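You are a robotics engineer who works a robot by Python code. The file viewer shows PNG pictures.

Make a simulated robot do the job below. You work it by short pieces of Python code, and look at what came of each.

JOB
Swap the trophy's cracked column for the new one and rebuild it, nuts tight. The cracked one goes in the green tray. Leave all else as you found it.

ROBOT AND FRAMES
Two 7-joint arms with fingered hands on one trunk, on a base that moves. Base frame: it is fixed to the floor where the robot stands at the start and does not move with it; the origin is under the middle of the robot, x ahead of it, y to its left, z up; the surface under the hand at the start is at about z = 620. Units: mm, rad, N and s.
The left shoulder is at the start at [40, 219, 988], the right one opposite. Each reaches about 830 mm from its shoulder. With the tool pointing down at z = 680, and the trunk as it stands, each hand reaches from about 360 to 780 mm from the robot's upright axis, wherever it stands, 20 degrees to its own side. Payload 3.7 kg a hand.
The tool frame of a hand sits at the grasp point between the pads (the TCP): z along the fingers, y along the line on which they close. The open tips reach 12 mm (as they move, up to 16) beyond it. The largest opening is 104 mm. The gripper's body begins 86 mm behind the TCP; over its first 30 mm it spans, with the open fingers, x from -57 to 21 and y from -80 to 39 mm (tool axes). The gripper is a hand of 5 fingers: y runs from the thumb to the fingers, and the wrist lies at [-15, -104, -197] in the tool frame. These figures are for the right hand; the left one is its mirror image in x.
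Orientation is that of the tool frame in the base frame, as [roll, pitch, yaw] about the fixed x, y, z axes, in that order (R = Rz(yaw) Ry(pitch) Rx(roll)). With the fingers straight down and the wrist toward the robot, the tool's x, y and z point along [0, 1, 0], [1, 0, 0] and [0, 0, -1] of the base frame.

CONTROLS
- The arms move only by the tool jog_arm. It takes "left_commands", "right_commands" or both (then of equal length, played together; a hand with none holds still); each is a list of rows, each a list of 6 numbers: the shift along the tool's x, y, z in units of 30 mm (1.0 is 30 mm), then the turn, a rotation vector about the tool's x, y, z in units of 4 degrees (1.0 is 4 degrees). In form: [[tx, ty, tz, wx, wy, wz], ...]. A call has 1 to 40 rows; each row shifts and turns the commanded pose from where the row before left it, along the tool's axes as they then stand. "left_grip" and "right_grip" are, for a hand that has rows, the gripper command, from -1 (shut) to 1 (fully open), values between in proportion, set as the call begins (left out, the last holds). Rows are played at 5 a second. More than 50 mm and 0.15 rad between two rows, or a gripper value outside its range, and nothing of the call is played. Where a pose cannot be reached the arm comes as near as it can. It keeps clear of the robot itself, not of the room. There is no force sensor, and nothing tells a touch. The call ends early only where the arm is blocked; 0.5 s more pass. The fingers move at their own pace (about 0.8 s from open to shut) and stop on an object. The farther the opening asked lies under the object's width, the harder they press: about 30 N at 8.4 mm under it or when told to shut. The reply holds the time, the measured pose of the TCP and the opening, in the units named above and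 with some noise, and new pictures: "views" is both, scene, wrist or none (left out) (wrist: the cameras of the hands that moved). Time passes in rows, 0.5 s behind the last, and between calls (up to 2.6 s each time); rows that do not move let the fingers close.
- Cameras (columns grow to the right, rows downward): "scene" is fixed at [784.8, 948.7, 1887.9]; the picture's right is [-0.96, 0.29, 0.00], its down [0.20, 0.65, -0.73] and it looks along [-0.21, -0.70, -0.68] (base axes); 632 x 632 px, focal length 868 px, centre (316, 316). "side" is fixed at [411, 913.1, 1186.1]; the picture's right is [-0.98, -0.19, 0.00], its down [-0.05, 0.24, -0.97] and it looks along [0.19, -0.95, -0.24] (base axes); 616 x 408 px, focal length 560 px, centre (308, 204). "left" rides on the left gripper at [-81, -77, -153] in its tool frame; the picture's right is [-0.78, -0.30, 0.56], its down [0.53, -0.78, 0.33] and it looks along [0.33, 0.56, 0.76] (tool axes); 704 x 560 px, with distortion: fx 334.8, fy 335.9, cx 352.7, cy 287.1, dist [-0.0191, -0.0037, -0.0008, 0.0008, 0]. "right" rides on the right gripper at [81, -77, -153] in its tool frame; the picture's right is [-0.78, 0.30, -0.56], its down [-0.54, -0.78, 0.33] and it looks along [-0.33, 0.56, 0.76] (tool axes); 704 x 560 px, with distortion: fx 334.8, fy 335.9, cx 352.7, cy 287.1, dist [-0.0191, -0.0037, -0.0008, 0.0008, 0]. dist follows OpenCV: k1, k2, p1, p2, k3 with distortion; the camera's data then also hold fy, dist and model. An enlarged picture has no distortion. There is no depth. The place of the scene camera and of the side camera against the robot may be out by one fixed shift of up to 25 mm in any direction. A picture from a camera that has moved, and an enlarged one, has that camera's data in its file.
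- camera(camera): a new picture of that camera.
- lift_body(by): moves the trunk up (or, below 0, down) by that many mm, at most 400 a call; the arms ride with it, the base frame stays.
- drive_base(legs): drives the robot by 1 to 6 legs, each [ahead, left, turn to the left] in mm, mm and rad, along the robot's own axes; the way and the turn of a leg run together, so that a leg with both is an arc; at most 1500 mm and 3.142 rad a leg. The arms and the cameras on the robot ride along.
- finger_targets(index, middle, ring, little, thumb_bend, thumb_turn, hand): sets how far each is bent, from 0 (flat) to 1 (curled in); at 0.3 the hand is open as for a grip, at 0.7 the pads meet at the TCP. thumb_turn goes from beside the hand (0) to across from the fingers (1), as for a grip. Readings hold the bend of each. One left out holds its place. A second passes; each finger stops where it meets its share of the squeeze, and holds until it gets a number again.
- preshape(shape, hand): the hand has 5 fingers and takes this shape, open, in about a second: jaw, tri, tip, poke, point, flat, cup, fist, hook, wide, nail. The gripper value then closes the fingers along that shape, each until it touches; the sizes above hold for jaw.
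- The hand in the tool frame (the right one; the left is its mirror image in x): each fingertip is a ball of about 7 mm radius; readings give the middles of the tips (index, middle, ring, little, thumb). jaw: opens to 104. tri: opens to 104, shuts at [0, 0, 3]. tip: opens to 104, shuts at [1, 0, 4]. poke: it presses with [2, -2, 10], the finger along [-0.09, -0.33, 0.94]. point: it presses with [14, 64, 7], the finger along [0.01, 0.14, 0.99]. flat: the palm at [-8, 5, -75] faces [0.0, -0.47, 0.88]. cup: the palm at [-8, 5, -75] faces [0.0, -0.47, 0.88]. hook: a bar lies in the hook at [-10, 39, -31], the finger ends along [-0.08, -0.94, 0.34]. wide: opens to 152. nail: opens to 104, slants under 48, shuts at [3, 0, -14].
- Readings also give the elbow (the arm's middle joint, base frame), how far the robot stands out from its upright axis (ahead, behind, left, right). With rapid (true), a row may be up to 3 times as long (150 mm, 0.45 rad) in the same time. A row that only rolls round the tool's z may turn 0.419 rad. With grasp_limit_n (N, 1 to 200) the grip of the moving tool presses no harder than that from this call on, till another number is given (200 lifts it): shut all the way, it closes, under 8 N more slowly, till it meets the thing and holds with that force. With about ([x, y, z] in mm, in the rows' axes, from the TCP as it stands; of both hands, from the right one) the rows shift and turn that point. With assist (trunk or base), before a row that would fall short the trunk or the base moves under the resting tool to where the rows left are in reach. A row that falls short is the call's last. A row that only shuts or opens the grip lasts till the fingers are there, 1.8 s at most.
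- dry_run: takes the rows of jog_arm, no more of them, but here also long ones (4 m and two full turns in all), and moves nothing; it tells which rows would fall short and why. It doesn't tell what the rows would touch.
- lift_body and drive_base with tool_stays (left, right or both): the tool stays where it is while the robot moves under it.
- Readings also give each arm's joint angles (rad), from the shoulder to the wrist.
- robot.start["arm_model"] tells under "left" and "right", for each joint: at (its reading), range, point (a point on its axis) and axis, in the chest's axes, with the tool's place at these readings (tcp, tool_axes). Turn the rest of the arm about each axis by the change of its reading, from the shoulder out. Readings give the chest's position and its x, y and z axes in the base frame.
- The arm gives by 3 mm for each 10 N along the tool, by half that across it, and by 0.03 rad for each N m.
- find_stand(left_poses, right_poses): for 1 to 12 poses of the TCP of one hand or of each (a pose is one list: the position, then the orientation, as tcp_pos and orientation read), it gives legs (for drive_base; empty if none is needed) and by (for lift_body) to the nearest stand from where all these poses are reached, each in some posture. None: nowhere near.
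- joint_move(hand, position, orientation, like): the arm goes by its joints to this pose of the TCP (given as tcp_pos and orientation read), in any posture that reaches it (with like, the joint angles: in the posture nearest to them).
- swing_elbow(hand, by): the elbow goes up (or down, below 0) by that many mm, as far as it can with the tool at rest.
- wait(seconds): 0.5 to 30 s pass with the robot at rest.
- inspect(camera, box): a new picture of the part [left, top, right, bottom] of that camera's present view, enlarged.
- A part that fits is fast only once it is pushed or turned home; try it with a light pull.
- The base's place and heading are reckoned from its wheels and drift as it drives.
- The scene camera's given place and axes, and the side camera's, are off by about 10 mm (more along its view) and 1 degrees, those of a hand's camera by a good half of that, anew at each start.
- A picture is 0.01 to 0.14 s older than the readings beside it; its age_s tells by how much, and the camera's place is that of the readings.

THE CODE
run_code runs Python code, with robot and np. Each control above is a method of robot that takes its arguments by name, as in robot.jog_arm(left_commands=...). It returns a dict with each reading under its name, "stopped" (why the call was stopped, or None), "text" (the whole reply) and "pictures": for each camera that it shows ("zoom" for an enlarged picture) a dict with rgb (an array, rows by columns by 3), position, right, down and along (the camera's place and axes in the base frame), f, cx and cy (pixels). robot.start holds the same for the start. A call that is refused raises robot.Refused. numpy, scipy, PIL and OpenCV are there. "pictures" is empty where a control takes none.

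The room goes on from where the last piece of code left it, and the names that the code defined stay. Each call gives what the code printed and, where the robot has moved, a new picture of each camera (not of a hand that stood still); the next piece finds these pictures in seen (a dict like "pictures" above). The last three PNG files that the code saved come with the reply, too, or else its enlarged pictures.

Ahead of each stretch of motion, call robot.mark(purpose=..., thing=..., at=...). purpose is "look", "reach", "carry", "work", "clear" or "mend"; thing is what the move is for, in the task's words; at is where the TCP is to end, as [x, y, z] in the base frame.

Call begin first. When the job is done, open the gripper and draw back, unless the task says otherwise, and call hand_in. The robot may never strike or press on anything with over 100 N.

Request:
begin()

```text
The code runs in /workdir/runs/start0.
t: 0.0
left_tcp_pos: [542.4, 29.6, 1017.2]
left_orientation: [-3.14, -0.003, 1.571]
left_grip_width: 103.6
left_shape: jaw
left_bend: [0.3, 0.3, 0.3, 0.3, 0.3, 0.97]
left_fingertips: [[-6.2, 58.0, 2.3], [10.5, 58.3, 3.7], [28.6, 60.2, -0.3], [43.2, 57.1, -19.0], [0.3, -59.3, 1.9]]
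left_joint angles: [1.929, 0.295, -1.325, 1.415, -1.869, 1.681, -2.07]
left_elbow: [326.5, 295.5, 1101.9]
right_tcp_pos: [492.6, -324.9, 960.5]
right_orientation: [-3.141, 0.001, 1.571]
right_grip_width: 103.9
right_shape: jaw
right_bend: [0.3, 0.3, 0.3, 0.3, 0.3, 0.97]
right_fingertips: [[5.4, 57.7, 3.5], [-10.6, 58.6, 4.8], [-28.3, 59.6, -0.5], [-43.9, 57.3, -19.3], [-0.4, -58.7, 2.1]]
right_joint angles: [1.381, 1.021, -0.707, 1.827, -1.936, 1.766, -2.555]
right_elbow: [213.3, -482.6, 972.0]
trunk travel left (down, up): [-225.0, 246.0]
robot x, y, heading: [0.0, -1.9, 0.001]
stands out: [620.0, 427.0, 362.0, 562.0]
chest position: [2.2, -1.4, 987.3]
chest axes: [[1.0, 0.0, -0.0017], [0.0, 1.0, 0.0014], [0.0017, -0.0014, 1.0]]
at 0 s; pictures: scene, right, left, side
```

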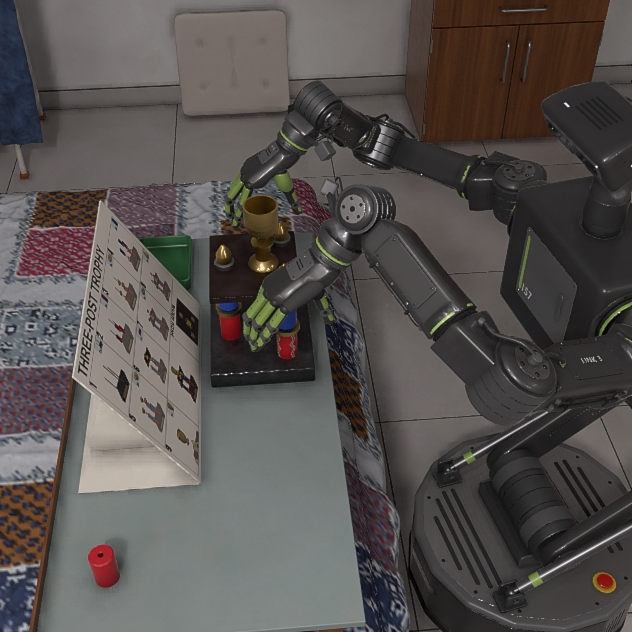

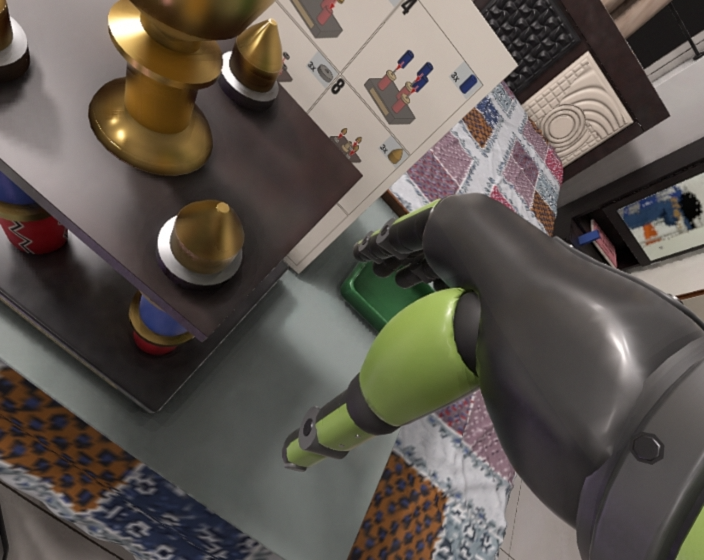

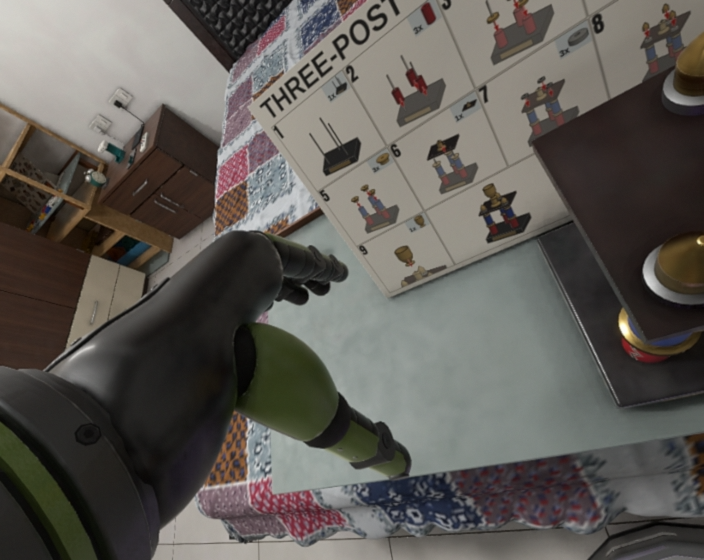

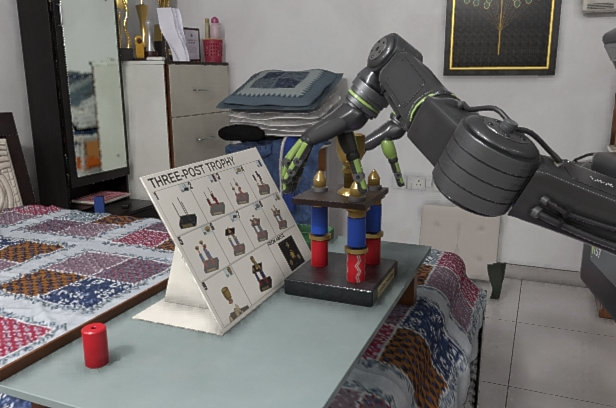

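```python
from PIL import Image
import json
def sv(p,name):
    Image.fromarray(p['rgb']).save(name)
print(robot.start.keys())
r=robot.inspect(camera='side',box=[130,140,330,340]); sv(r['pictures']['zoom'],'a.png')
print(r['pictures']['zoom']['rgb'].shape, {k:v for k,v in r['pictures']['zoom'].items() if k!='rgb'})
r=robot.inspect(camera='side',box=[270,130,430,320]); sv(r['pictures']['zoom'],'b.png')
r=robot.inspect(camera='left',box=[240,0,704,310]); sv(r['pictures']['zoom'],'c.png')
print(robot.start['arm_model'])
```

```text
dict_keys(['stopped', 'text', 't', 'left_tcp_pos', 'left_orientation', 'left_grip_width', 'left_shape', 'left_bend', 'left_fingertips', 'left_joint angles', 'left_elbow', 'right_tcp_pos', 'right_orientation', 'right_grip_width', 'right_shape', 'right_bend', 'right_fingertips', 'right_joint angles', 'right_elbow', 'trunk travel left (down, up)', 'robot x, y, heading', 'stands out', 'chest position', 'chest axes', 'pictures', 'arm_model'])
(408, 616, 3) {'position': array([ 411. ,  913.1, 1186.1]), 'right': array([-0.9816, -0.1912,  0.    ]), 'down': array([-0.0465,  0.2389, -0.9699]), 'along': array([ 0.1854, -0.952 , -0.2434]), 'f': 1143.4, 'cx': 467.1, 'cy': 130.6, 'age_s': 0.069}
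{'left': {'at': [1.92859, 0.29426, -1.32505, 1.41581, -1.8696, 1.68005, -2.07048], 'range': [[-1.15192, 2.96706], [-0.40143, 2.56563], [-2.56563, 2.56563], [0.03491, 2.51327], [-2.86234, 2.86234], [-2.00713, 2.00713], [-3.00197, 3.00197]], 'point': [[38.3, 152.0, 0.4], [38.3, 220.5, 0.4], [123.5, 248.1, 32.4], [326.0, 294.1, 113.6], [372.6, 221.0, 154.4], [435.1, 47.4, 229.3], [468.3, 47.3, 185.4]], 'axis': [[0.0, -1.0, 0.0014], [-0.3518, 0.0013, 0.9361], [-0.8959, -0.2904, -0.3363], [0.4072, -0.234, -0.8828], [-0.3139, 0.8718, -0.3759], [0.6997, 0.4801, 0.529], [-0.6037, 0.0014, 0.7972]], 'slides': [False, False, False, False, False, False, False], 'tcp': [540.0, 32.0, 32.3], 'tool_axes': [[0.0, 1.0, -0.0018], [1.0, 0.0, 0.0024], [0.0024, -0.0018, -1.0]]}, 'right': {'at': [1.38003, 1.02154, -0.70633, 1.82753, -1.93592, 1.7654, -2.55446], 'range': [[-1.15192, 2.96706], [-0.40143, 2.56563], [-2.56563, 2.56563], [0.03491, 2.51327], [-2.86234, 2.86234], [-2.00713, 2.00713], [-3.00197, 3.00197]], 'point': [[38.3, -149.3, 0.9], [38.3, -217.8, 1.0], [87.1, -299.0, -8.3], [214.7, -481.6, -16.9], [278.1, -445.3, 45.0], [384.4, -336.7, 173.7], [417.6, -336.8, 129.8]], 'axis': [[0.0, -1.0, 0.0014], [-0.1879, -0.0013, -0.9822], [0.5128, -0.853, -0.0969], [-0.5153, -0.3961, 0.76], [0.5339, 0.5452, 0.6462], [-0.4422, 0.8315, -0.3362], [0.6038, -0.0012, -0.7971]], 'slides': [False, False, False, False, False, False, False], 'tcp': [489.3, -322.0, -23.3], 'tool_axes': [[-0.0007, 1.0, -0.0021], [1.0, 0.0007, 0.0025], [0.0025, -0.0021, -1.0]]}}
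at 0 s; pictures: a.png, b.png, c.png
```

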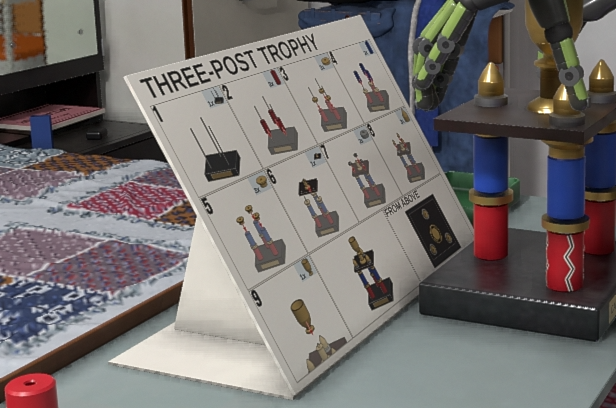

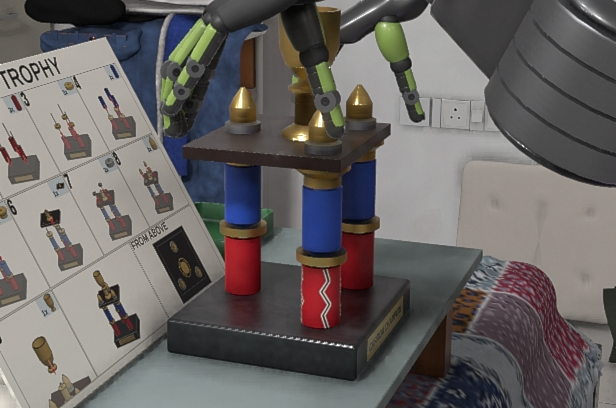

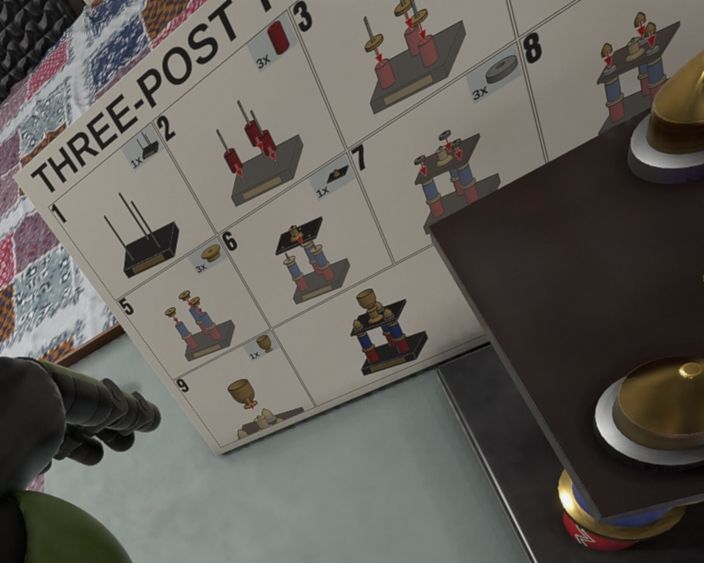

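```python
r=robot.inspect(camera='left',box=[300,60,480,200]); sv(r['pictures']['zoom'],'a.png')
r=robot.inspect(camera='left',box=[340,140,560,300]); sv(r['pictures']['zoom'],'b.png')
r=robot.inspect(camera='left',box=[480,0,704,170]); sv(r['pictures']['zoom'],'c.png')
```

```text
at 0 s; pictures: a.png, b.png, c.png
```

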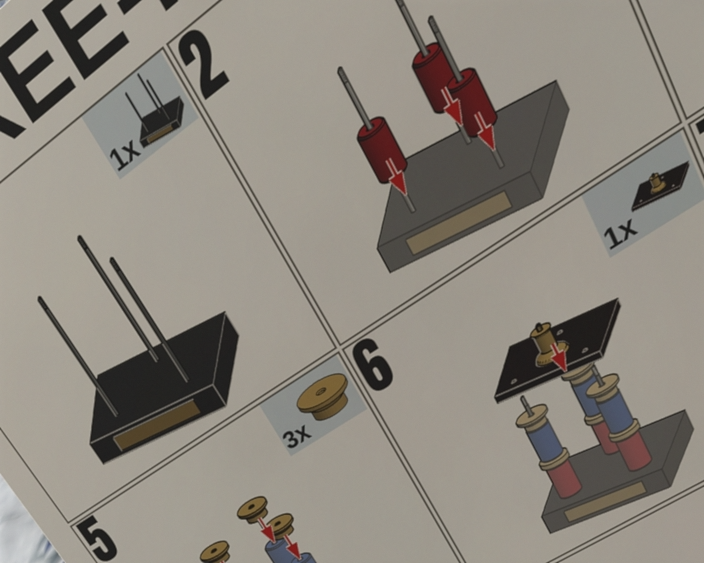

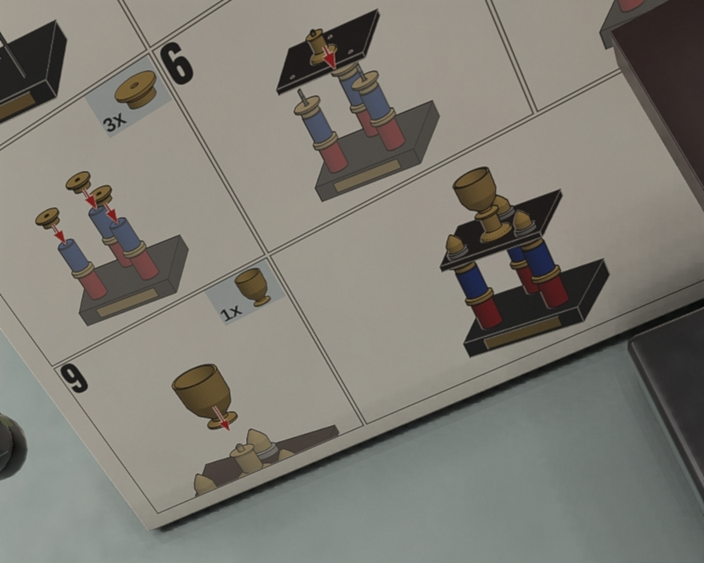

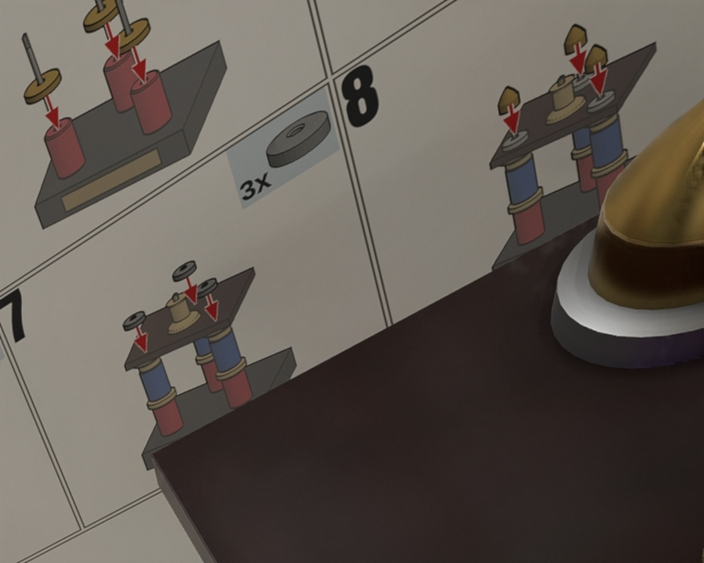

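```python
r=robot.inspect(camera='scene',box=[190,180,340,330]); sv(r['pictures']['zoom'],'a.png')
r=robot.inspect(camera='scene',box=[190,270,340,400]); sv(r['pictures']['zoom'],'b.png')
r=robot.inspect(camera='right',box=[0,0,400,320]); sv(r['pictures']['zoom'],'c.png')
```

```text
at 0 s; pictures: a.png, b.png, c.png
```

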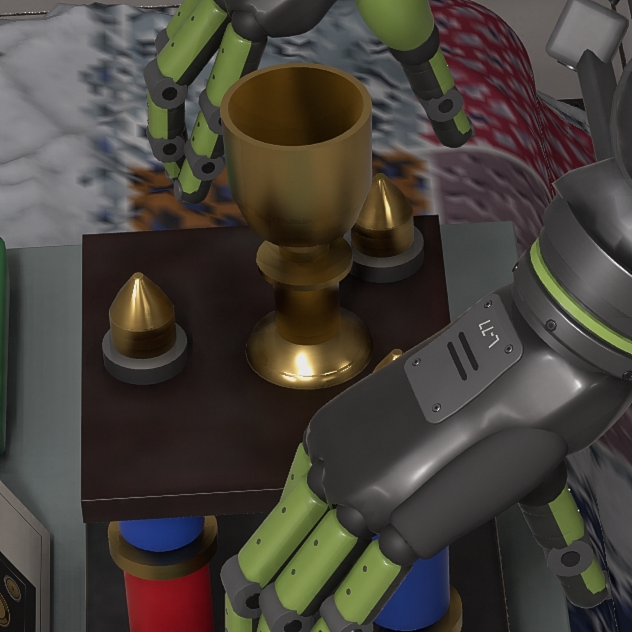

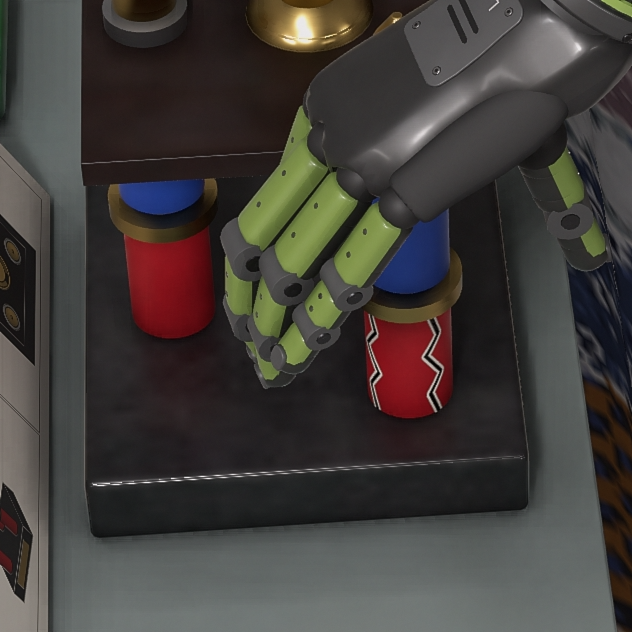

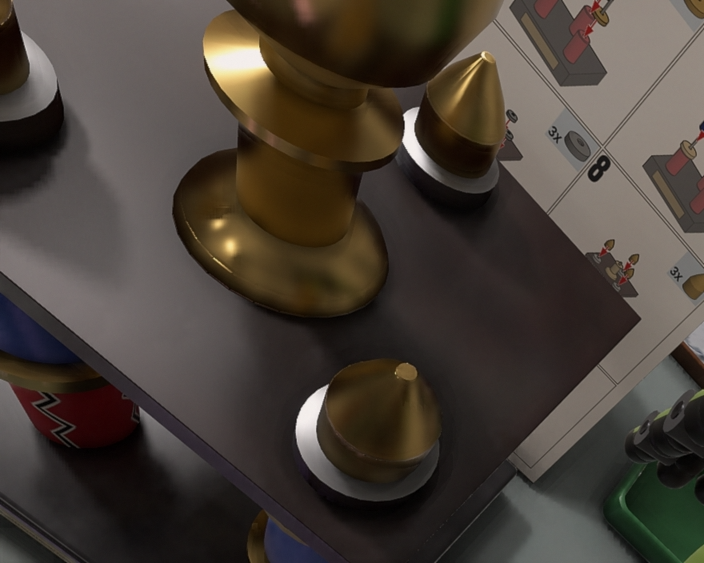

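```python
import cv2
from scipy.spatial.transform import Rotation as Rot
Z={}
def zoom(cam,box,name,save=True):
    r=robot.inspect(camera=cam,box=box); p=r['pictures']['zoom']; p['cam']=cam; Z[name]=p
    if save: sv(p,name+'.png')
    return p
def proj(p,X):
    X=np.asarray(X,float); d=X-np.asarray(p['position']); z=d@np.asarray(p['along'])
    return np.stack([p['cx']+p['f']*(d@np.asarray(p['right']))/z, p['cy']+p.get('fy',p['f'])*(d@np.asarray(p['down']))/z],-1)
def ray(p,uv):
    d=np.asarray(p['along'])+(uv[0]-p['cx'])/p['f']*np.asarray(p['right'])+(uv[1]-p['cy'])/p.get('fy',p['f'])*np.asarray(p['down'])
    return np.asarray(p['position']),d/np.linalg.norm(d)
def tri(obs):
    A=np.zeros((3,3));b=np.zeros(3)
    for p,uv in obs:
        o,d=ray(p,uv);M=np.eye(3)-np.outer(d,d);A+=M;b+=M@o
    X=np.linalg.solve(A,b)
    return X,[float(np.linalg.norm(np.cross(X-ray(p,uv)[0],ray(p,uv)[1]))) for p,uv in obs]
def onz(p,uv,z):
    o,d=ray(p,uv);return o+d*(z-o[2])/d[2]
for k,p in robot.start['pictures'].items(): print(k,{a:b for a,b in p.items() if a!='rgb'})
zoom('side',[285,125,405,205],'s_top')
zoom('side',[285,185,405,265],'s_mid')
zoom('side',[278,235,408,320],'s_low')
```

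```text
scene {'position': array([ 784.8,  948.7, 1887.9]), 'right': array([-0.9576,  0.2882,  0.    ]), 'down': array([ 0.1963,  0.6521, -0.7323]), 'along': array([-0.211 , -0.7012, -0.681 ]), 'f': 868.2, 'cx': 316.0, 'cy': 316.0, 'age_s': 0.06}
right {'position': array([ 416.7, -243.7, 1112.8]), 'right': array([ 0.2974, -0.7764,  0.5557]), 'down': array([-0.7765, -0.5354, -0.3324]), 'along': array([ 0.5555, -0.3327, -0.7621]), 'f': 334.8, 'cx': 352.7, 'cy': 287.1, 'fy': 335.9, 'dist': array([-0.0191, -0.0037, -0.0008,  0.0008,  0.    ]), 'model': 'radial', 'age_s': 0.026}
left {'position': array([ 465.6,  -52.7, 1169.9]), 'right': array([-0.2969, -0.775 , -0.5579]), 'down': array([-0.7765,  0.536 , -0.3313]), 'along': array([ 0.5558,  0.3349, -0.7609]), 'f': 334.8, 'cx': 352.7, 'cy': 287.1, 'fy': 335.9, 'dist': array([-0.0191, -0.0037, -0.0008,  0.0008,  0.    ]), 'model': 'radial', 'age_s': 0.043}
side {'position': array([ 411. ,  913.1, 1186.1]), 'right': array([-0.9816, -0.1912,  0.    ]), 'down': array([-0.0465,  0.2389, -0.9699]), 'along': array([ 0.1854, -0.952 , -0.2434]), 'f': 560.5, 'cx': 308.0, 'cy': 204.0, 'age_s': 0.069}
at 0 s; pictures: s_top.png, s_mid.png, s_low.png
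```

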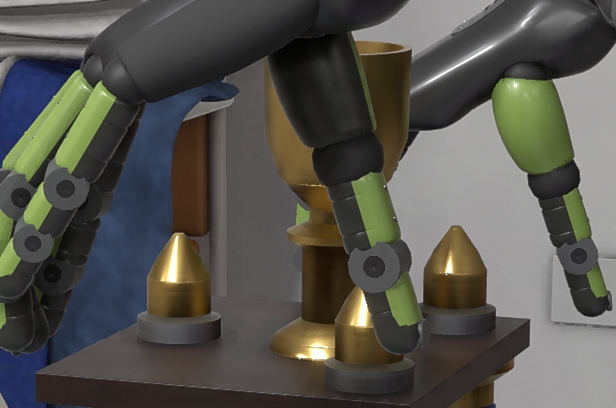

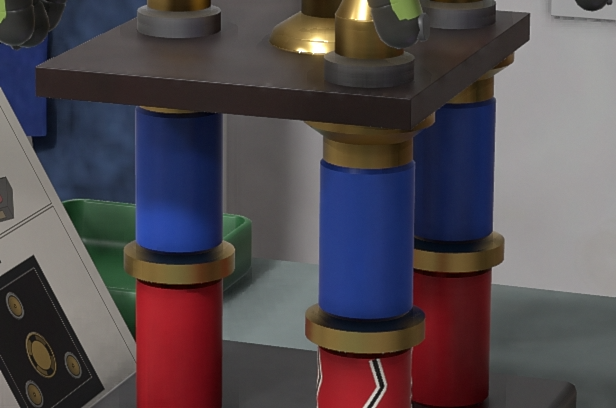

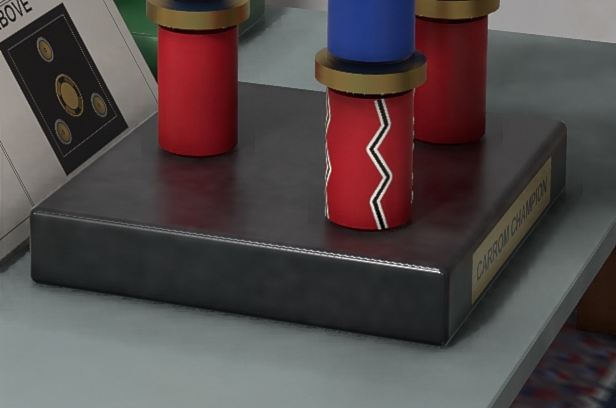

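```python
zoom('right',[0,0,704,560],'r_all')
zoom('left',[0,0,704,560],'l_all')
zoom('scene',[195,185,325,315],'c_top')
for k in ['r_all','l_all','c_top']: print({a:b for a,b in Z[k].items() if a!='rgb'},Z[k]['rgb'].shape)
```

```text
{'position': array([ 416.7, -243.7, 1112.8]), 'right': array([ 0.2974, -0.7764,  0.5557]), 'down': array([-0.7765, -0.5354, -0.3324]), 'along': array([ 0.5555, -0.3327, -0.7621]), 'f': 316.9, 'cx': 354.0, 'cy': 286.1, 'age_s': 0.026, 'cam': 'right'} (563, 704, 3)
{'position': array([ 465.6,  -52.7, 1169.9]), 'right': array([-0.2969, -0.775 , -0.5579]), 'down': array([-0.7765,  0.536 , -0.3313]), 'along': array([ 0.5558,  0.3349, -0.7609]), 'f': 316.9, 'cx': 354.0, 'cy': 286.1, 'age_s': 0.043, 'cam': 'left'} (563, 704, 3)
{'position': array([ 784.8,  948.7, 1887.9]), 'right': array([-0.9576,  0.2882,  0.    ]), 'down': array([ 0.1963,  0.6521, -0.7323]), 'along': array([-0.211 , -0.7012, -0.681 ]), 'f': 4220.8, 'cx': 588.2, 'cy': 636.9, 'age_s': 0.06, 'cam': 'scene'} (632, 632, 3)
at 0 s; pictures: r_all.png, l_all.png, c_top.png
```

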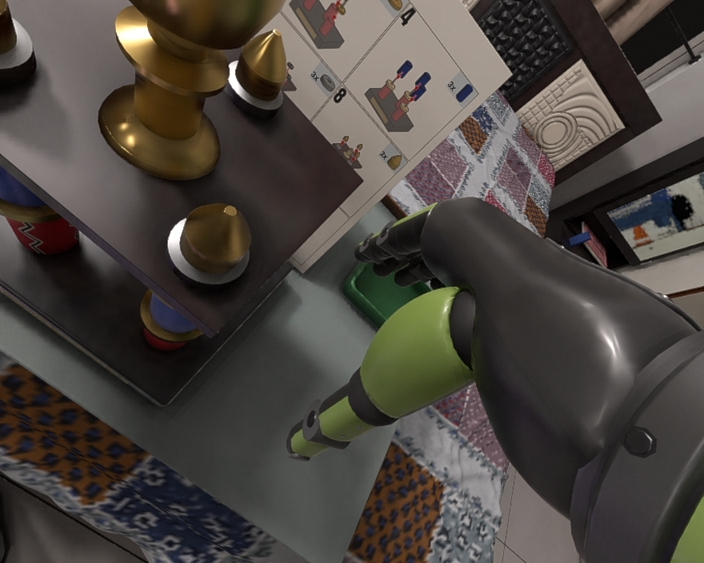

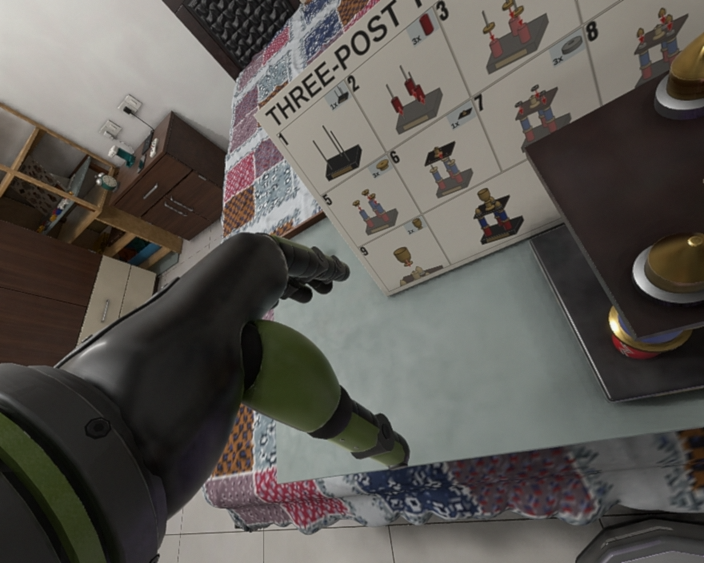

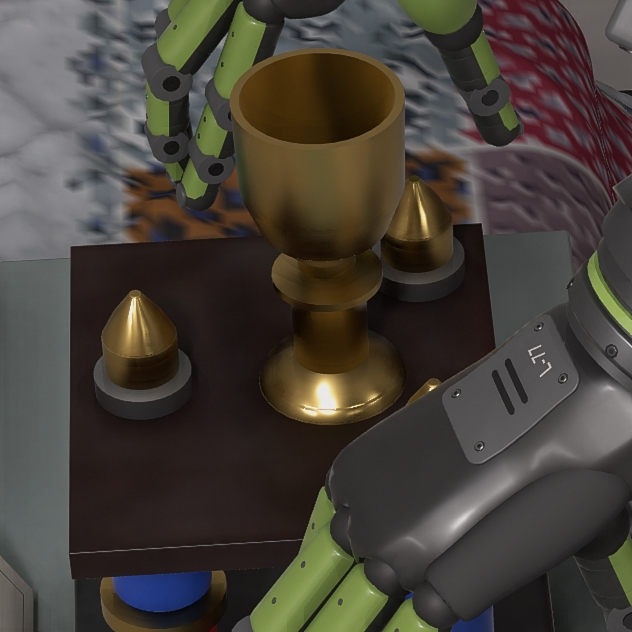

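```python
zoom('right',[120,170,380,420],'r1')
zoom('right',[170,0,380,200],'r2')
zoom('left',[500,20,704,420],'l1')
```

```text
at 0 s; pictures: r1.png, r2.png, l1.png
```

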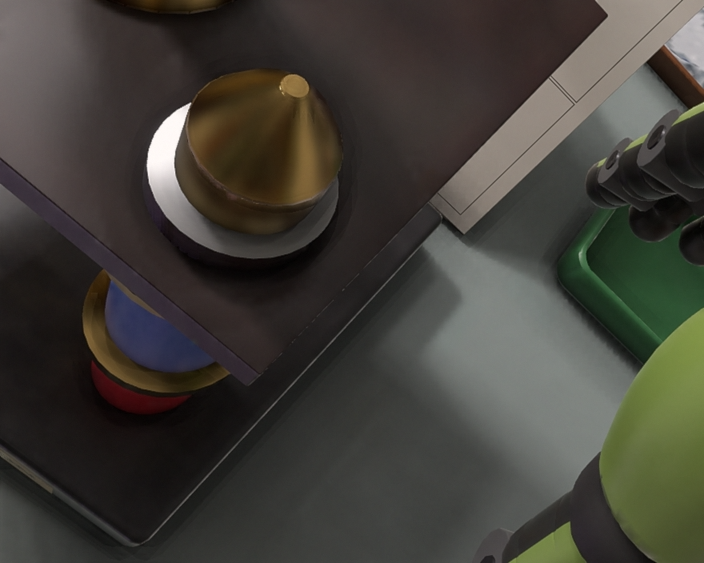

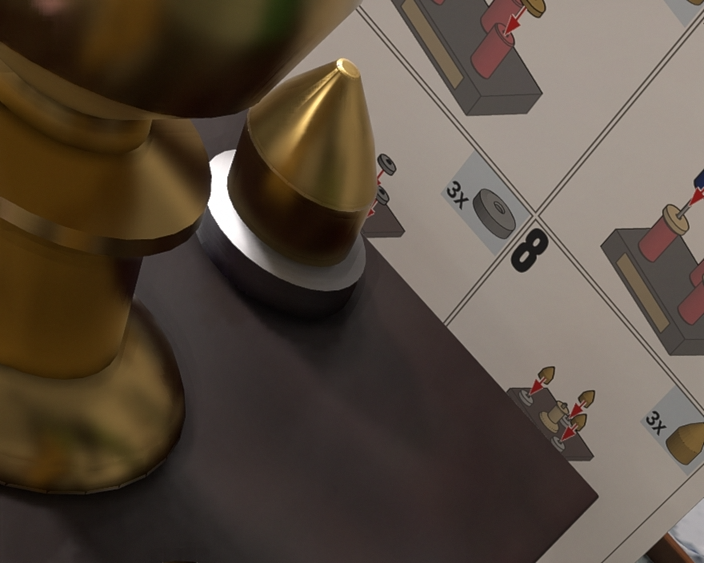

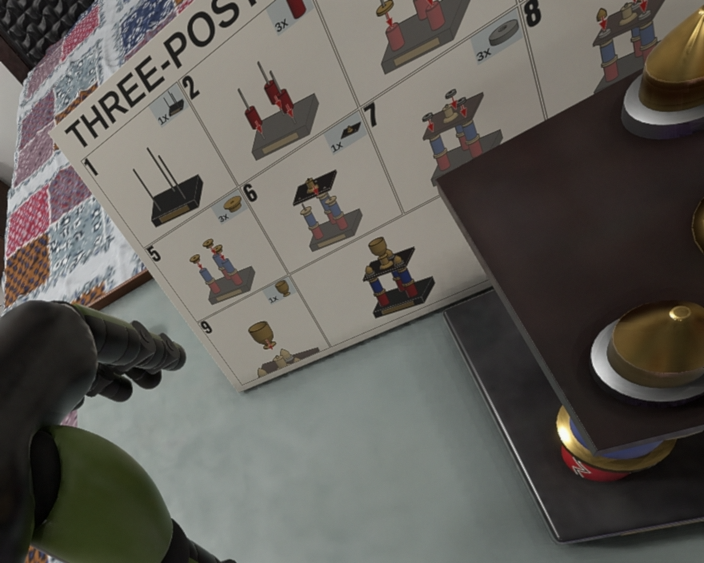

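```python
zoom('scene',[200,275,340,400],'c_low')
zoom('scene',[80,180,220,320],'c_tray')
zoom('scene',[60,460,220,620],'c_new')
```

```text
at 0 s; pictures: c_low.png, c_tray.png, c_new.png
```

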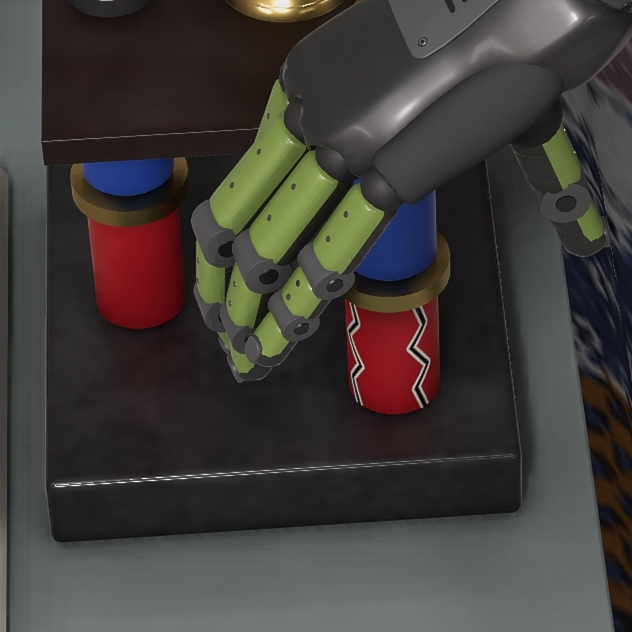

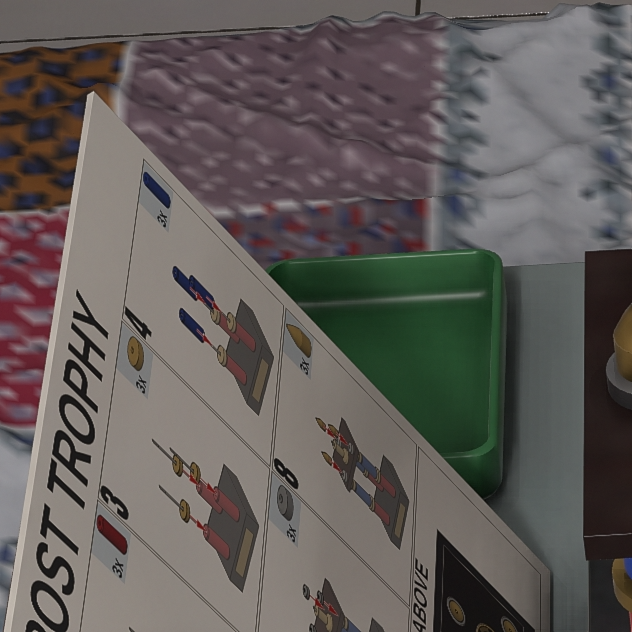

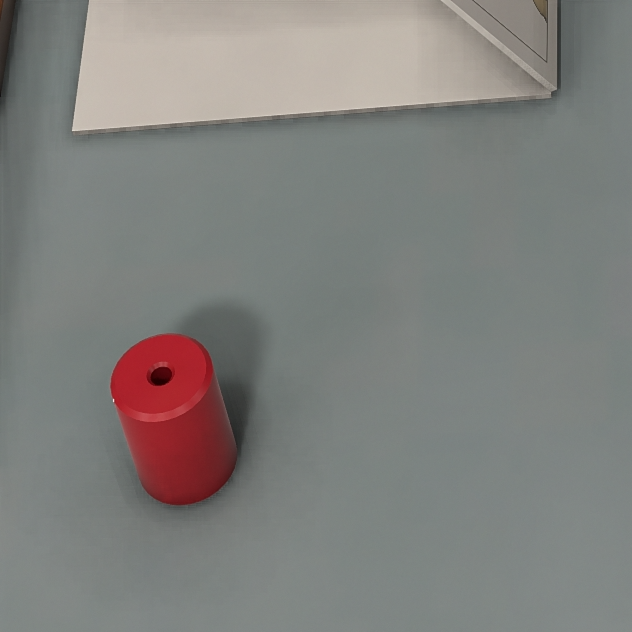

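```python
zoom('side',[60,290,240,400],'s_new')
zoom('side',[125,135,325,345],'s_sheet')
zoom('scene',[60,180,340,500],'c_sheet')
```

```text
at 0 s; pictures: s_new.png, s_sheet.png, c_sheet.png
```

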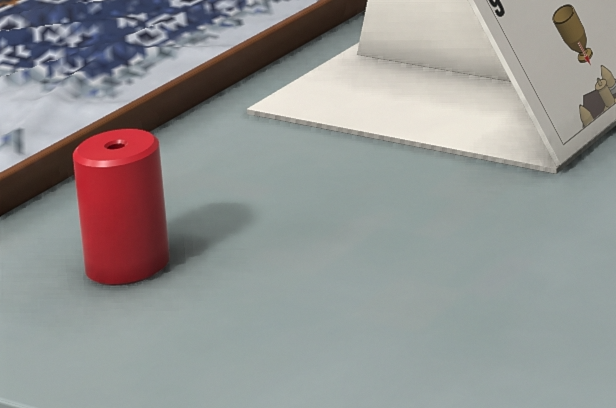

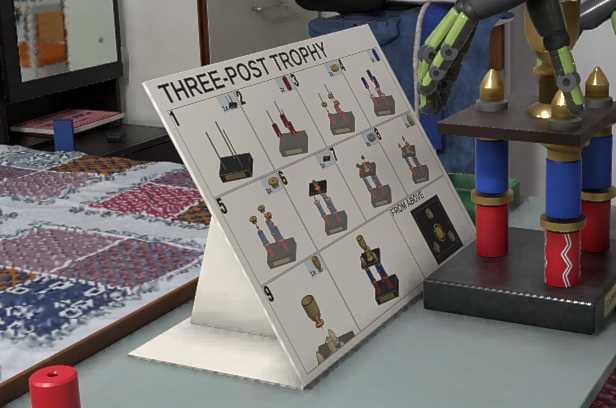

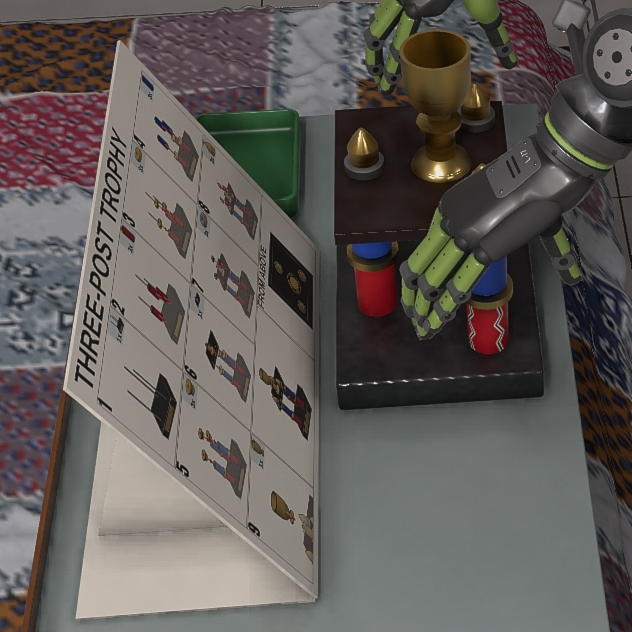

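```python
from scipy.optimize import least_squares
st=robot.start
def Rof(o): return Rot.from_euler('xyz',o).as_matrix()
def pose(r,h): return np.array(r[h+'_tcp_pos'],float),Rof(r[h+'_orientation'])
for k in Z:
    if Z[k]['cam'] in('left','right'): Z[k]['pose']=pose(st,Z[k]['cam'])
OBS={
'P_fl':[('c_top',70,553),('s_top',37,372),('s_mid',36,67),('l1',437,178)],
'P_nl':[('s_mid',411,98),('l1',598,450)],
'P_nr':[('c_top',482,224),('s_top',530,319),('s_mid',530,14),('r1',261,373)],
'P_fr':[('c_top',71,247),('r1',607,15),('r2',598,495)],
'N_f':[('c_top',135,293),('s_top',179,234),('r2',347,67)],
'N_r':[('c_top',415,179),('s_top',455,226),('r1',293,85)],
'N_l':[('c_top',431,382),('l1',680,312)],
'S_tl':[('s_sheet',144,83),('c_sheet',70,392),('l1',52,128)],
'S_tr':[('s_sheet',368,24),('c_tray',93,92),('r_all',512,76)],
'S_bl':[('s_new',559,165),('c_new',557,90),('l1',245,388)],
'S_br':[('r1',465,232),('c_tray',551,572)],
'foot':[('s_new',248,109),('c_new',73,130)],
'new':[('s_new',116,145),('c_new',161,374)],
}
def tipw(r,h,i):
    p,R=pose(r,h); return p+R@np.array(r[h+'_fingertips'][i])
KN=[(tipw(st,'left',4),[('s_top',399,331),('c_low',588,238),('l_all',397,455)],2.0),
    (tipw(st,'right',4),[('s_top',592,300),('c_top',503,125),('r_all',299,447)],2.0)]
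CAMS=['scene','side','left','right']
def corr(p,c):
    # c: 6 params (shift mm, rotvec rad) in the camera's own axes
    A=np.stack([p['right'],p['down'],p['along']],1).astype(float)
    U,_,Vt=np.linalg.svd(A);A=U@Vt
    A2=A@Rot.from_rotvec(c[3:]).as_matrix()
    q=dict(p);q['position']=np.asarray(p['position'])+A@c[:3];q['right'],q['down'],q['along']=A2.T
    return q
CAL={c:np.zeros(6) for c in CAMS}
def BA(OBS,KN,extra=None,verbose=True):
    names=list(OBS)
    X0=[tri([(corr(Z[n],CAL[Z[n]['cam']]),(u,v)) for n,u,v in OBS[k]])[0] for k in names]
    x0=np.concatenate([np.concatenate([CAL[c] for c in CAMS]),np.ravel(X0)])
    def f(x,rep=False):
        cal={c:x[6*i:6*i+6] for i,c in enumerate(CAMS)};P=dict(zip(names,x[24:].reshape(-1,3)));res=[];cache={}
        def cam(n):
            if n not in cache: cache[n]=corr(Z[n],cal[Z[n]['cam']])
            return cache[n]
        for k in names:
            for n,u,v in OBS[k]:
                p=cam(n);dist=(P[k]-p['position'])@p['along'];mm=dist/p['f']
                e=(proj(p,P[k])-[u,v])*mm;s=np.hypot(1.5*mm,0.3 if Z[n]['cam'] in('scene','side') else np.hypot(0.4,dist*0.002))
                res+=list(e/s)
                if rep: print(k,n,np.round(e,1))
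        for X,ob,s in KN:
            for n,u,v in ob:
                p=cam(n);mm=(X-p['position'])@p['along']/p['f'];e=(proj(p,X)-[u,v])*mm;res+=list(e/s)
                if rep: print('kn',n,np.round(e,1))
        for c in CAMS:
            s=(18,0.017) if c in('scene','side') else (4,0.008)
            res+=list(cal[c][:3]/s[0])+list(cal[c][3:]/s[1])
        if extra: res+=list(extra(P))
        return np.array(res)
    s=least_squares(f,x0,loss='soft_l1',x_scale=np.concatenate([np.tile([1,1,1,.002,.002,.002],4),np.ones(len(x0)-24)]))
    if verbose:f(s.x,True)
    for i,c in enumerate(CAMS): CAL[c]=s.x[6*i:6*i+6]; print(c,np.round(CAL[c][:3],1),np.round(np.degrees(CAL[c][3:]),2))
    P=dict(zip(names,s.x[24:].reshape(-1,3)))
    for k in P: print(k,np.round(P[k],1))
    return P
def extra(P):
    r=[(P[k][2]-P['P_fl'][2])/0.3 for k in['P_nl','P_nr','P_fr']]+[(P[k][2]-P['N_f'][2])/0.3 for k in['N_l','N_r']]
    r+=[(P['S_tl'][2]-P['S_tr'][2])/1,(P['S_bl'][2]-P['S_br'][2])/1]
    return r
PT=BA(OBS,KN,extra)
```

```text
P_fl c_top [0.3 0.4]
P_fl s_top [-0.4  0.2]
P_fl s_mid [-0.  -0.2]
P_fl l1 [ 1.1 -0.3]
P_nl s_mid [-0.2  0. ]
P_nl l1 [0.1 0.2]
P_nr c_top [-0.  -0.2]
P_nr s_top [-0.1  0.2]
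P_nr s_mid [-0.1 -0.2]
P_nr r1 [-0.1  0.1]
P_fr c_top [ 0.1 -0.1]
P_fr r1 [ 0.1 -0.2]
P_fr r2 [-0.  0.]
N_f c_top [0.1 0.4]
N_f s_top [-0.  -0.4]
N_f r2 [0.  0.2]
N_r c_top [-0.1  0.1]
N_r s_top [ 0.3 -0.1]
N_r r1 [ 0. -0.]
N_l c_top [ 0.2 -0. ]
N_l l1 [-0.1 -0.2]
S_tl s_sheet [0.8 0. ]
S_tl c_sheet [-0.9 -0.4]
S_tl l1 [-0.4  1.3]
S_tr s_sheet [0.6 0.9]
S_tr c_tray [-0.1 -0. ]
S_tr r_all [ 0.1 -0.2]
S_bl s_new [0.  0.2]
S_bl c_new [-0.1 -0.4]
S_bl l1 [-4.6  0.6]
S_br r1 [-0.3  0.7]
S_br c_tray [-0.2  0.1]
foot s_new [-0.1  0. ]
foot c_new [ 0. -0.]
new s_new [ 0.1 -0. ]
new c_new [-0.  0.]
kn s_top [2.8 0.5]
kn c_low [ 1.  -1.4]
kn l_all [-1.2 -1.2]
kn s_top [1.4 1.1]
kn c_top [-0.8 -0.6]
kn r_all [ 4.1 -1.5]
scene [  8.1 -22.    9.1] [ 0.11 -0.27  0.38]
side [  7.5 -10.2  -4.2] [ 1.08 -0.03  0.34]
left [-3.4 -4.2 -6.8] [-0.34 -0.25 -0.21]
right [4.3 4.2 4.3] [-0.8   0.07 -0.21]
P_fl [ 639.2 -128.6  962.6]
P_nl [493.2 -98.6 962.6]
P_nr [ 459.  -262.4  962.5]
P_fr [ 605.  -293.7  962.5]
N_f [ 597.  -205.7 1004.8]
N_r [ 488.8 -240.3 1004.8]
N_l [ 512.7 -129.9 1004.8]
S_tl [ 858.4   52.2 1029. ]
S_tr [ 776.4 -361.2 1029.1]
S_bl [714.   79.1 769. ]
S_br [ 630.7 -329.5  769.3]
foot [902.5  39.6 766.2]
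new [876.1 200.4 823. ]
at 0 s; pictures: none, as the robot has not moved
```

```python
def C(n):
    p=Z[n] if isinstance(n,str) else n
    return corr(p,CAL[p['cam']])
def rz(n,uv,xy):
    # radius and height where the pixel's ray passes nearest to the vertical axis at xy
    o,d=ray(C(n),uv);t=((np.array(xy[:2])-o[:2])@d[:2])/(d[:2]@d[:2]);X=o+t*d
    return round(float(np.linalg.norm(X[:2]-xy[:2])),1),round(float(X[2]),1)
def zfront(n,uv,xy,r):
    o,d=ray(C(n),uv);a=d[:2]@d[:2];m=o[:2]-np.array(xy[:2]);b=2*m@d[:2];c=m@m-r*r
    t=(-b-np.sqrt(max(b*b-4*a*c,0)))/2/a;return round(float((o+t*d)[2]),1)
Nf,Nl,Nr=PT['N_f'],PT['N_l'],PT['N_r'];ctr=(Nf+Nl+Nr)/3;print(ctr,[np.linalg.norm(n-ctr) for n in(Nf,Nl,Nr)])
print('nut',rz('s_top',(147,282),Nf),rz('s_top',(211,282),Nf),rz('s_top',(147,309),Nf),rz('s_top',(211,309),Nf))
print('washer',rz('s_top',(137,316),Nf),rz('s_top',(221,316),Nf),rz('s_top',(137,333),Nf),rz('s_top',(221,333),Nf))
print('cup',rz('s_top',(411,48),ctr),rz('s_top',(408,130),ctr),rz('s_top',(287,232),ctr),rz('s_top',(302,280),ctr),rz('s_top',(271,345),ctr))
print('cap',rz('s_mid',(435,117),Nl),rz('s_mid',(323,140),Nl),rz('s_mid',(413,140),Nl))
print('blue',rz('s_mid',(320,162),Nl),rz('s_mid',(415,162),Nl),rz('s_mid',(320,305),Nl),rz('s_mid',(413,305),Nl))
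print('ring',rz('s_mid',(305,316),Nl),rz('s_mid',(426,316),Nl),rz('s_mid',(305,334),Nl),rz('s_mid',(426,334),Nl))
print('red',rz('s_low',(327,110),Nl),rz('s_low',(414,110),Nl),rz('s_low',(327,215),Nl),rz('s_low',(412,215),Nl), zfront('s_low',(369,229),Nl,17))
print('plate edge',rz('s_mid',(411,98),PT['P_nl']),rz('s_mid',(411,130),PT['P_nl']))
print('new',rz('s_new',(74,155),PT['new']),rz('s_new',(160,143),PT['new']),zfront('s_new',(125,285),PT['new'],17),rz('c_new',(147,376),PT['new']),rz('c_new',(151,376),PT['new']))
for n,uv in [('fl',(32,211)),('nl',(445,272)),('nr',(566,123))]: print(n,onz(C('s_low'),uv,798))
for uv in [(52,485),(519,455)]: print(onz(C('c_low'),uv,798))
for uv in [(268,268),(503,248),(503,462)]: print('tray',onz(C('c_tray'),uv,800))
sc=dict(st['pictures']['scene']);sc['cam']='scene';Z['scene0']=sc
sd=dict(st['pictures']['side']);sd['cam']='side';Z['side0']=sd
for uv in [(366,626),(35,631),(75,385),(312,236),(200,238)]: print('table',onz(C('scene0'),uv,765))
print(onz(C('r_all'),(345,556),765),onz(C('l_all'),(280,482),765))
```

```text
[ 532.80566836 -191.97424592 1004.79003729] [np.float64(65.62192297019566), np.float64(65.26156923507155), np.float64(65.39813869480011)]
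nut (12.9, 984.8) (12.9, 984.7) (12.9, 973.7) (12.9, 973.6)
washer (17.0, 970.8) (17.0, 970.8) (17.0, 963.8) (17.0, 963.7)
cup (28.9, 1081.4) (28.3, 1049.6) (18.4, 1009.1) (12.3, 989.9) (24.4, 963.7)
cap (25.8, 947.9) (16.0, 938.3) (17.8, 938.8)
blue (17.0, 929.7) (18.7, 930.3) (16.4, 873.4) (18.9, 874.1)
ring (22.1, 868.9) (23.9, 869.9) (22.1, 861.7) (24.0, 862.8)
red (16.9, 847.1) (18.9, 847.9) (16.4, 801.1) (18.9, 802.1) 801.8
plate edge (0.2, 962.6) (0.4, 950.7)
new (17.6, 821.7) (18.3, 820.7) 763.5 (4.7, 825.1) (3.4, 824.2)
fl [ 653.3070798  -118.94180242  798.        ]
nl [476.0524317  -81.21744077 798.        ]
nr [ 435.74596192 -274.14227938  798.        ]
[ 653.18871876 -118.49495776  798.        ]
[476.75148294 -80.40924544 798.        ]
tray [ 717.21807535 -537.75461677  800.        ]
tray [ 611.76088683 -520.33774962  800.        ]
tray [ 640.216615   -371.09856197  800.        ]
table [542.61739118 382.4970648  765.        ]
table [982.66284751 255.20197948 765.        ]
table [ 886.24139242 -197.82382333  765.        ]
table [ 361.5633674  -485.82801637  765.        ]
table [ 591.21889966 -550.57777842  765.        ]
[ 374.35512626 -504.35993434  765.        ] [534.56620711 367.62960865 765.        ]
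at 0 s; pictures: none, as the robot has not moved
```

```python
AM=st['arm_model']
def fk(h,q,full=False):
    m=AM[h];R=np.eye(3);t=np.zeros(3);pts=[];axs=[]
    for i in range(7):
        a=np.array(m['axis'][i]);a=a/np.linalg.norm(a);p=np.array(m['point'][i])
        pts.append(R@p+t);axs.append(R@a)
        Ri=Rot.from_rotvec(a*(q[i]-m['at'][i])).as_matrix()
        t=R@(p-Ri@p)+t;R=R@Ri
    T=np.array(m['tool_axes']).T;U,_,Vt=np.linalg.svd(T);T=U@Vt
    P=R@np.array(m['tcp'])+t
    return (P,R@T,np.array(pts),np.array(axs)) if full else (P,R@T)
def ik(h,P,R,q0,it=60,marg=0.03):
    lo,hi=np.array(AM[h]['range']).T;lo=lo+marg;hi=hi-marg;q=np.clip(np.array(q0,float),lo,hi)
    for k in range(it):
        p,r,pts,axs=fk(h,q,True)
        e=np.concatenate([(P-p)/300,Rot.from_matrix(R@r.T).as_rotvec()])
        if np.linalg.norm(e)<5e-4 and k>1: return q,True
        J=np.concatenate([np.cross(axs,p-pts).T/300,axs.T])
        mid=(lo+hi)/2;half=(hi-lo)/2;u=(q-mid)/half
        g=-(u**5)*0.15
        w=np.ones(7)
        for _ in range(3):
            Jw=J*w;Jp=Jw.T@np.linalg.inv(Jw@Jw.T+1e-3*np.eye(6))
            dq=Jp@e+(w*g-Jp@(Jw@g))*(1 if k<it-20 else 0)
            bad=((q+dq>hi)&(q>hi-1e-6))|((q+dq<lo)&(q<lo+1e-6))
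            if not (bad&(w>0)).any():break
            w[bad]=0
        n=np.abs(dq).max()
        if n>0.3:dq*=0.3/n
        q=np.clip(q+dq,lo,hi)
    return q,False
def Rdown(a):
    # fingers down; a = heading of the tool's y (deg) in the base frame
    return Rof([np.pi,0,np.pi/2+np.radians(a)])
def yawrange(h,P,chest,head=0,a0=0):
    Rb=Rot.from_euler('z',head,degrees=True).as_matrix();Pc=Rb.T@(np.array(P)-chest)
    q0,ok=ik(h,Pc,Rb.T@Rdown(a0),AM[h]['at'],it=120)
    if not ok:return None
    out=[]
    for s in(-1,1):
        q=q0;a=a0
        while abs(a-a0)<300:
            q2,ok=ik(h,Pc,Rb.T@Rdown(a+10*s),q)
            if not ok or np.abs(q2-q).max()>0.8:break
            q=q2;a+=10*s
        out.append(a)
    return out
for dz in(0,120,240):
  for h in('left','right'):
    print(dz,h,[yawrange(h,[n[0],n[1],980],np.array([2,-1,987+dz]),a0=(20 if h=='right' else -40)) for n in(Nf,Nl,Nr)])
for uv in [(412,545),(420,480),(450,445),(430,610),(560,420)]: print('base',onz(C('scene0'),uv,250),onz(C('scene0'),uv,300))
for uv in [(400,550),(380,420),(360,300),(410,620)]: print('bed',onz(C('scene0'),uv,620),onz(C('scene0'),uv,500))
zoom('left',[370,215,470,295],'a');zoom('left',[400,120,500,200],'b');zoom('left',[290,105,390,185],'c')
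```

```text
0 left [None, [-50, 30], [-50, -30]]
0 right [[-100, 20], [-110, 40], [-120, 30]]
120 left [None, [-60, 40], [-60, -20]]
120 right [[-110, 20], [-140, 40], [-280, 30]]
240 left [[-40, -40], [-60, 40], [-60, -20]]
240 right [[-120, 30], [-280, 40], [-280, 30]]
base [281.83180467 -13.82194899 250.        ] [296.66939015  14.82703969 300.        ]
base [ 200.88261879 -169.40235664  250.        ] [ 218.17644859 -136.03258556  300.        ]
base [  93.72457587 -243.91070639  250.        ] [ 114.26990636 -208.28012553  300.        ]
base [302.4849989  138.95638878 250.        ] [316.69590369 162.96961836 300.        ]
base [-196.05709565 -236.1197403   250.        ] [-166.71890853 -200.72556104  300.        ]
bed [414.35521926 201.23038344 620.        ] [380.87913667 132.75921771 500.        ]
bed [349.58806306 -75.94372941 620.        ] [ 310.02972158 -170.44421016  500.        ]
bed [ 274.06310133 -414.04008492  620.        ] [ 227.41223956 -540.29106523  500.        ]
bed [444.08519293 323.1698376  620.        ] [413.40104081 266.14995942 500.        ]
at 0 s; pictures: a.png, b.png, c.png
```

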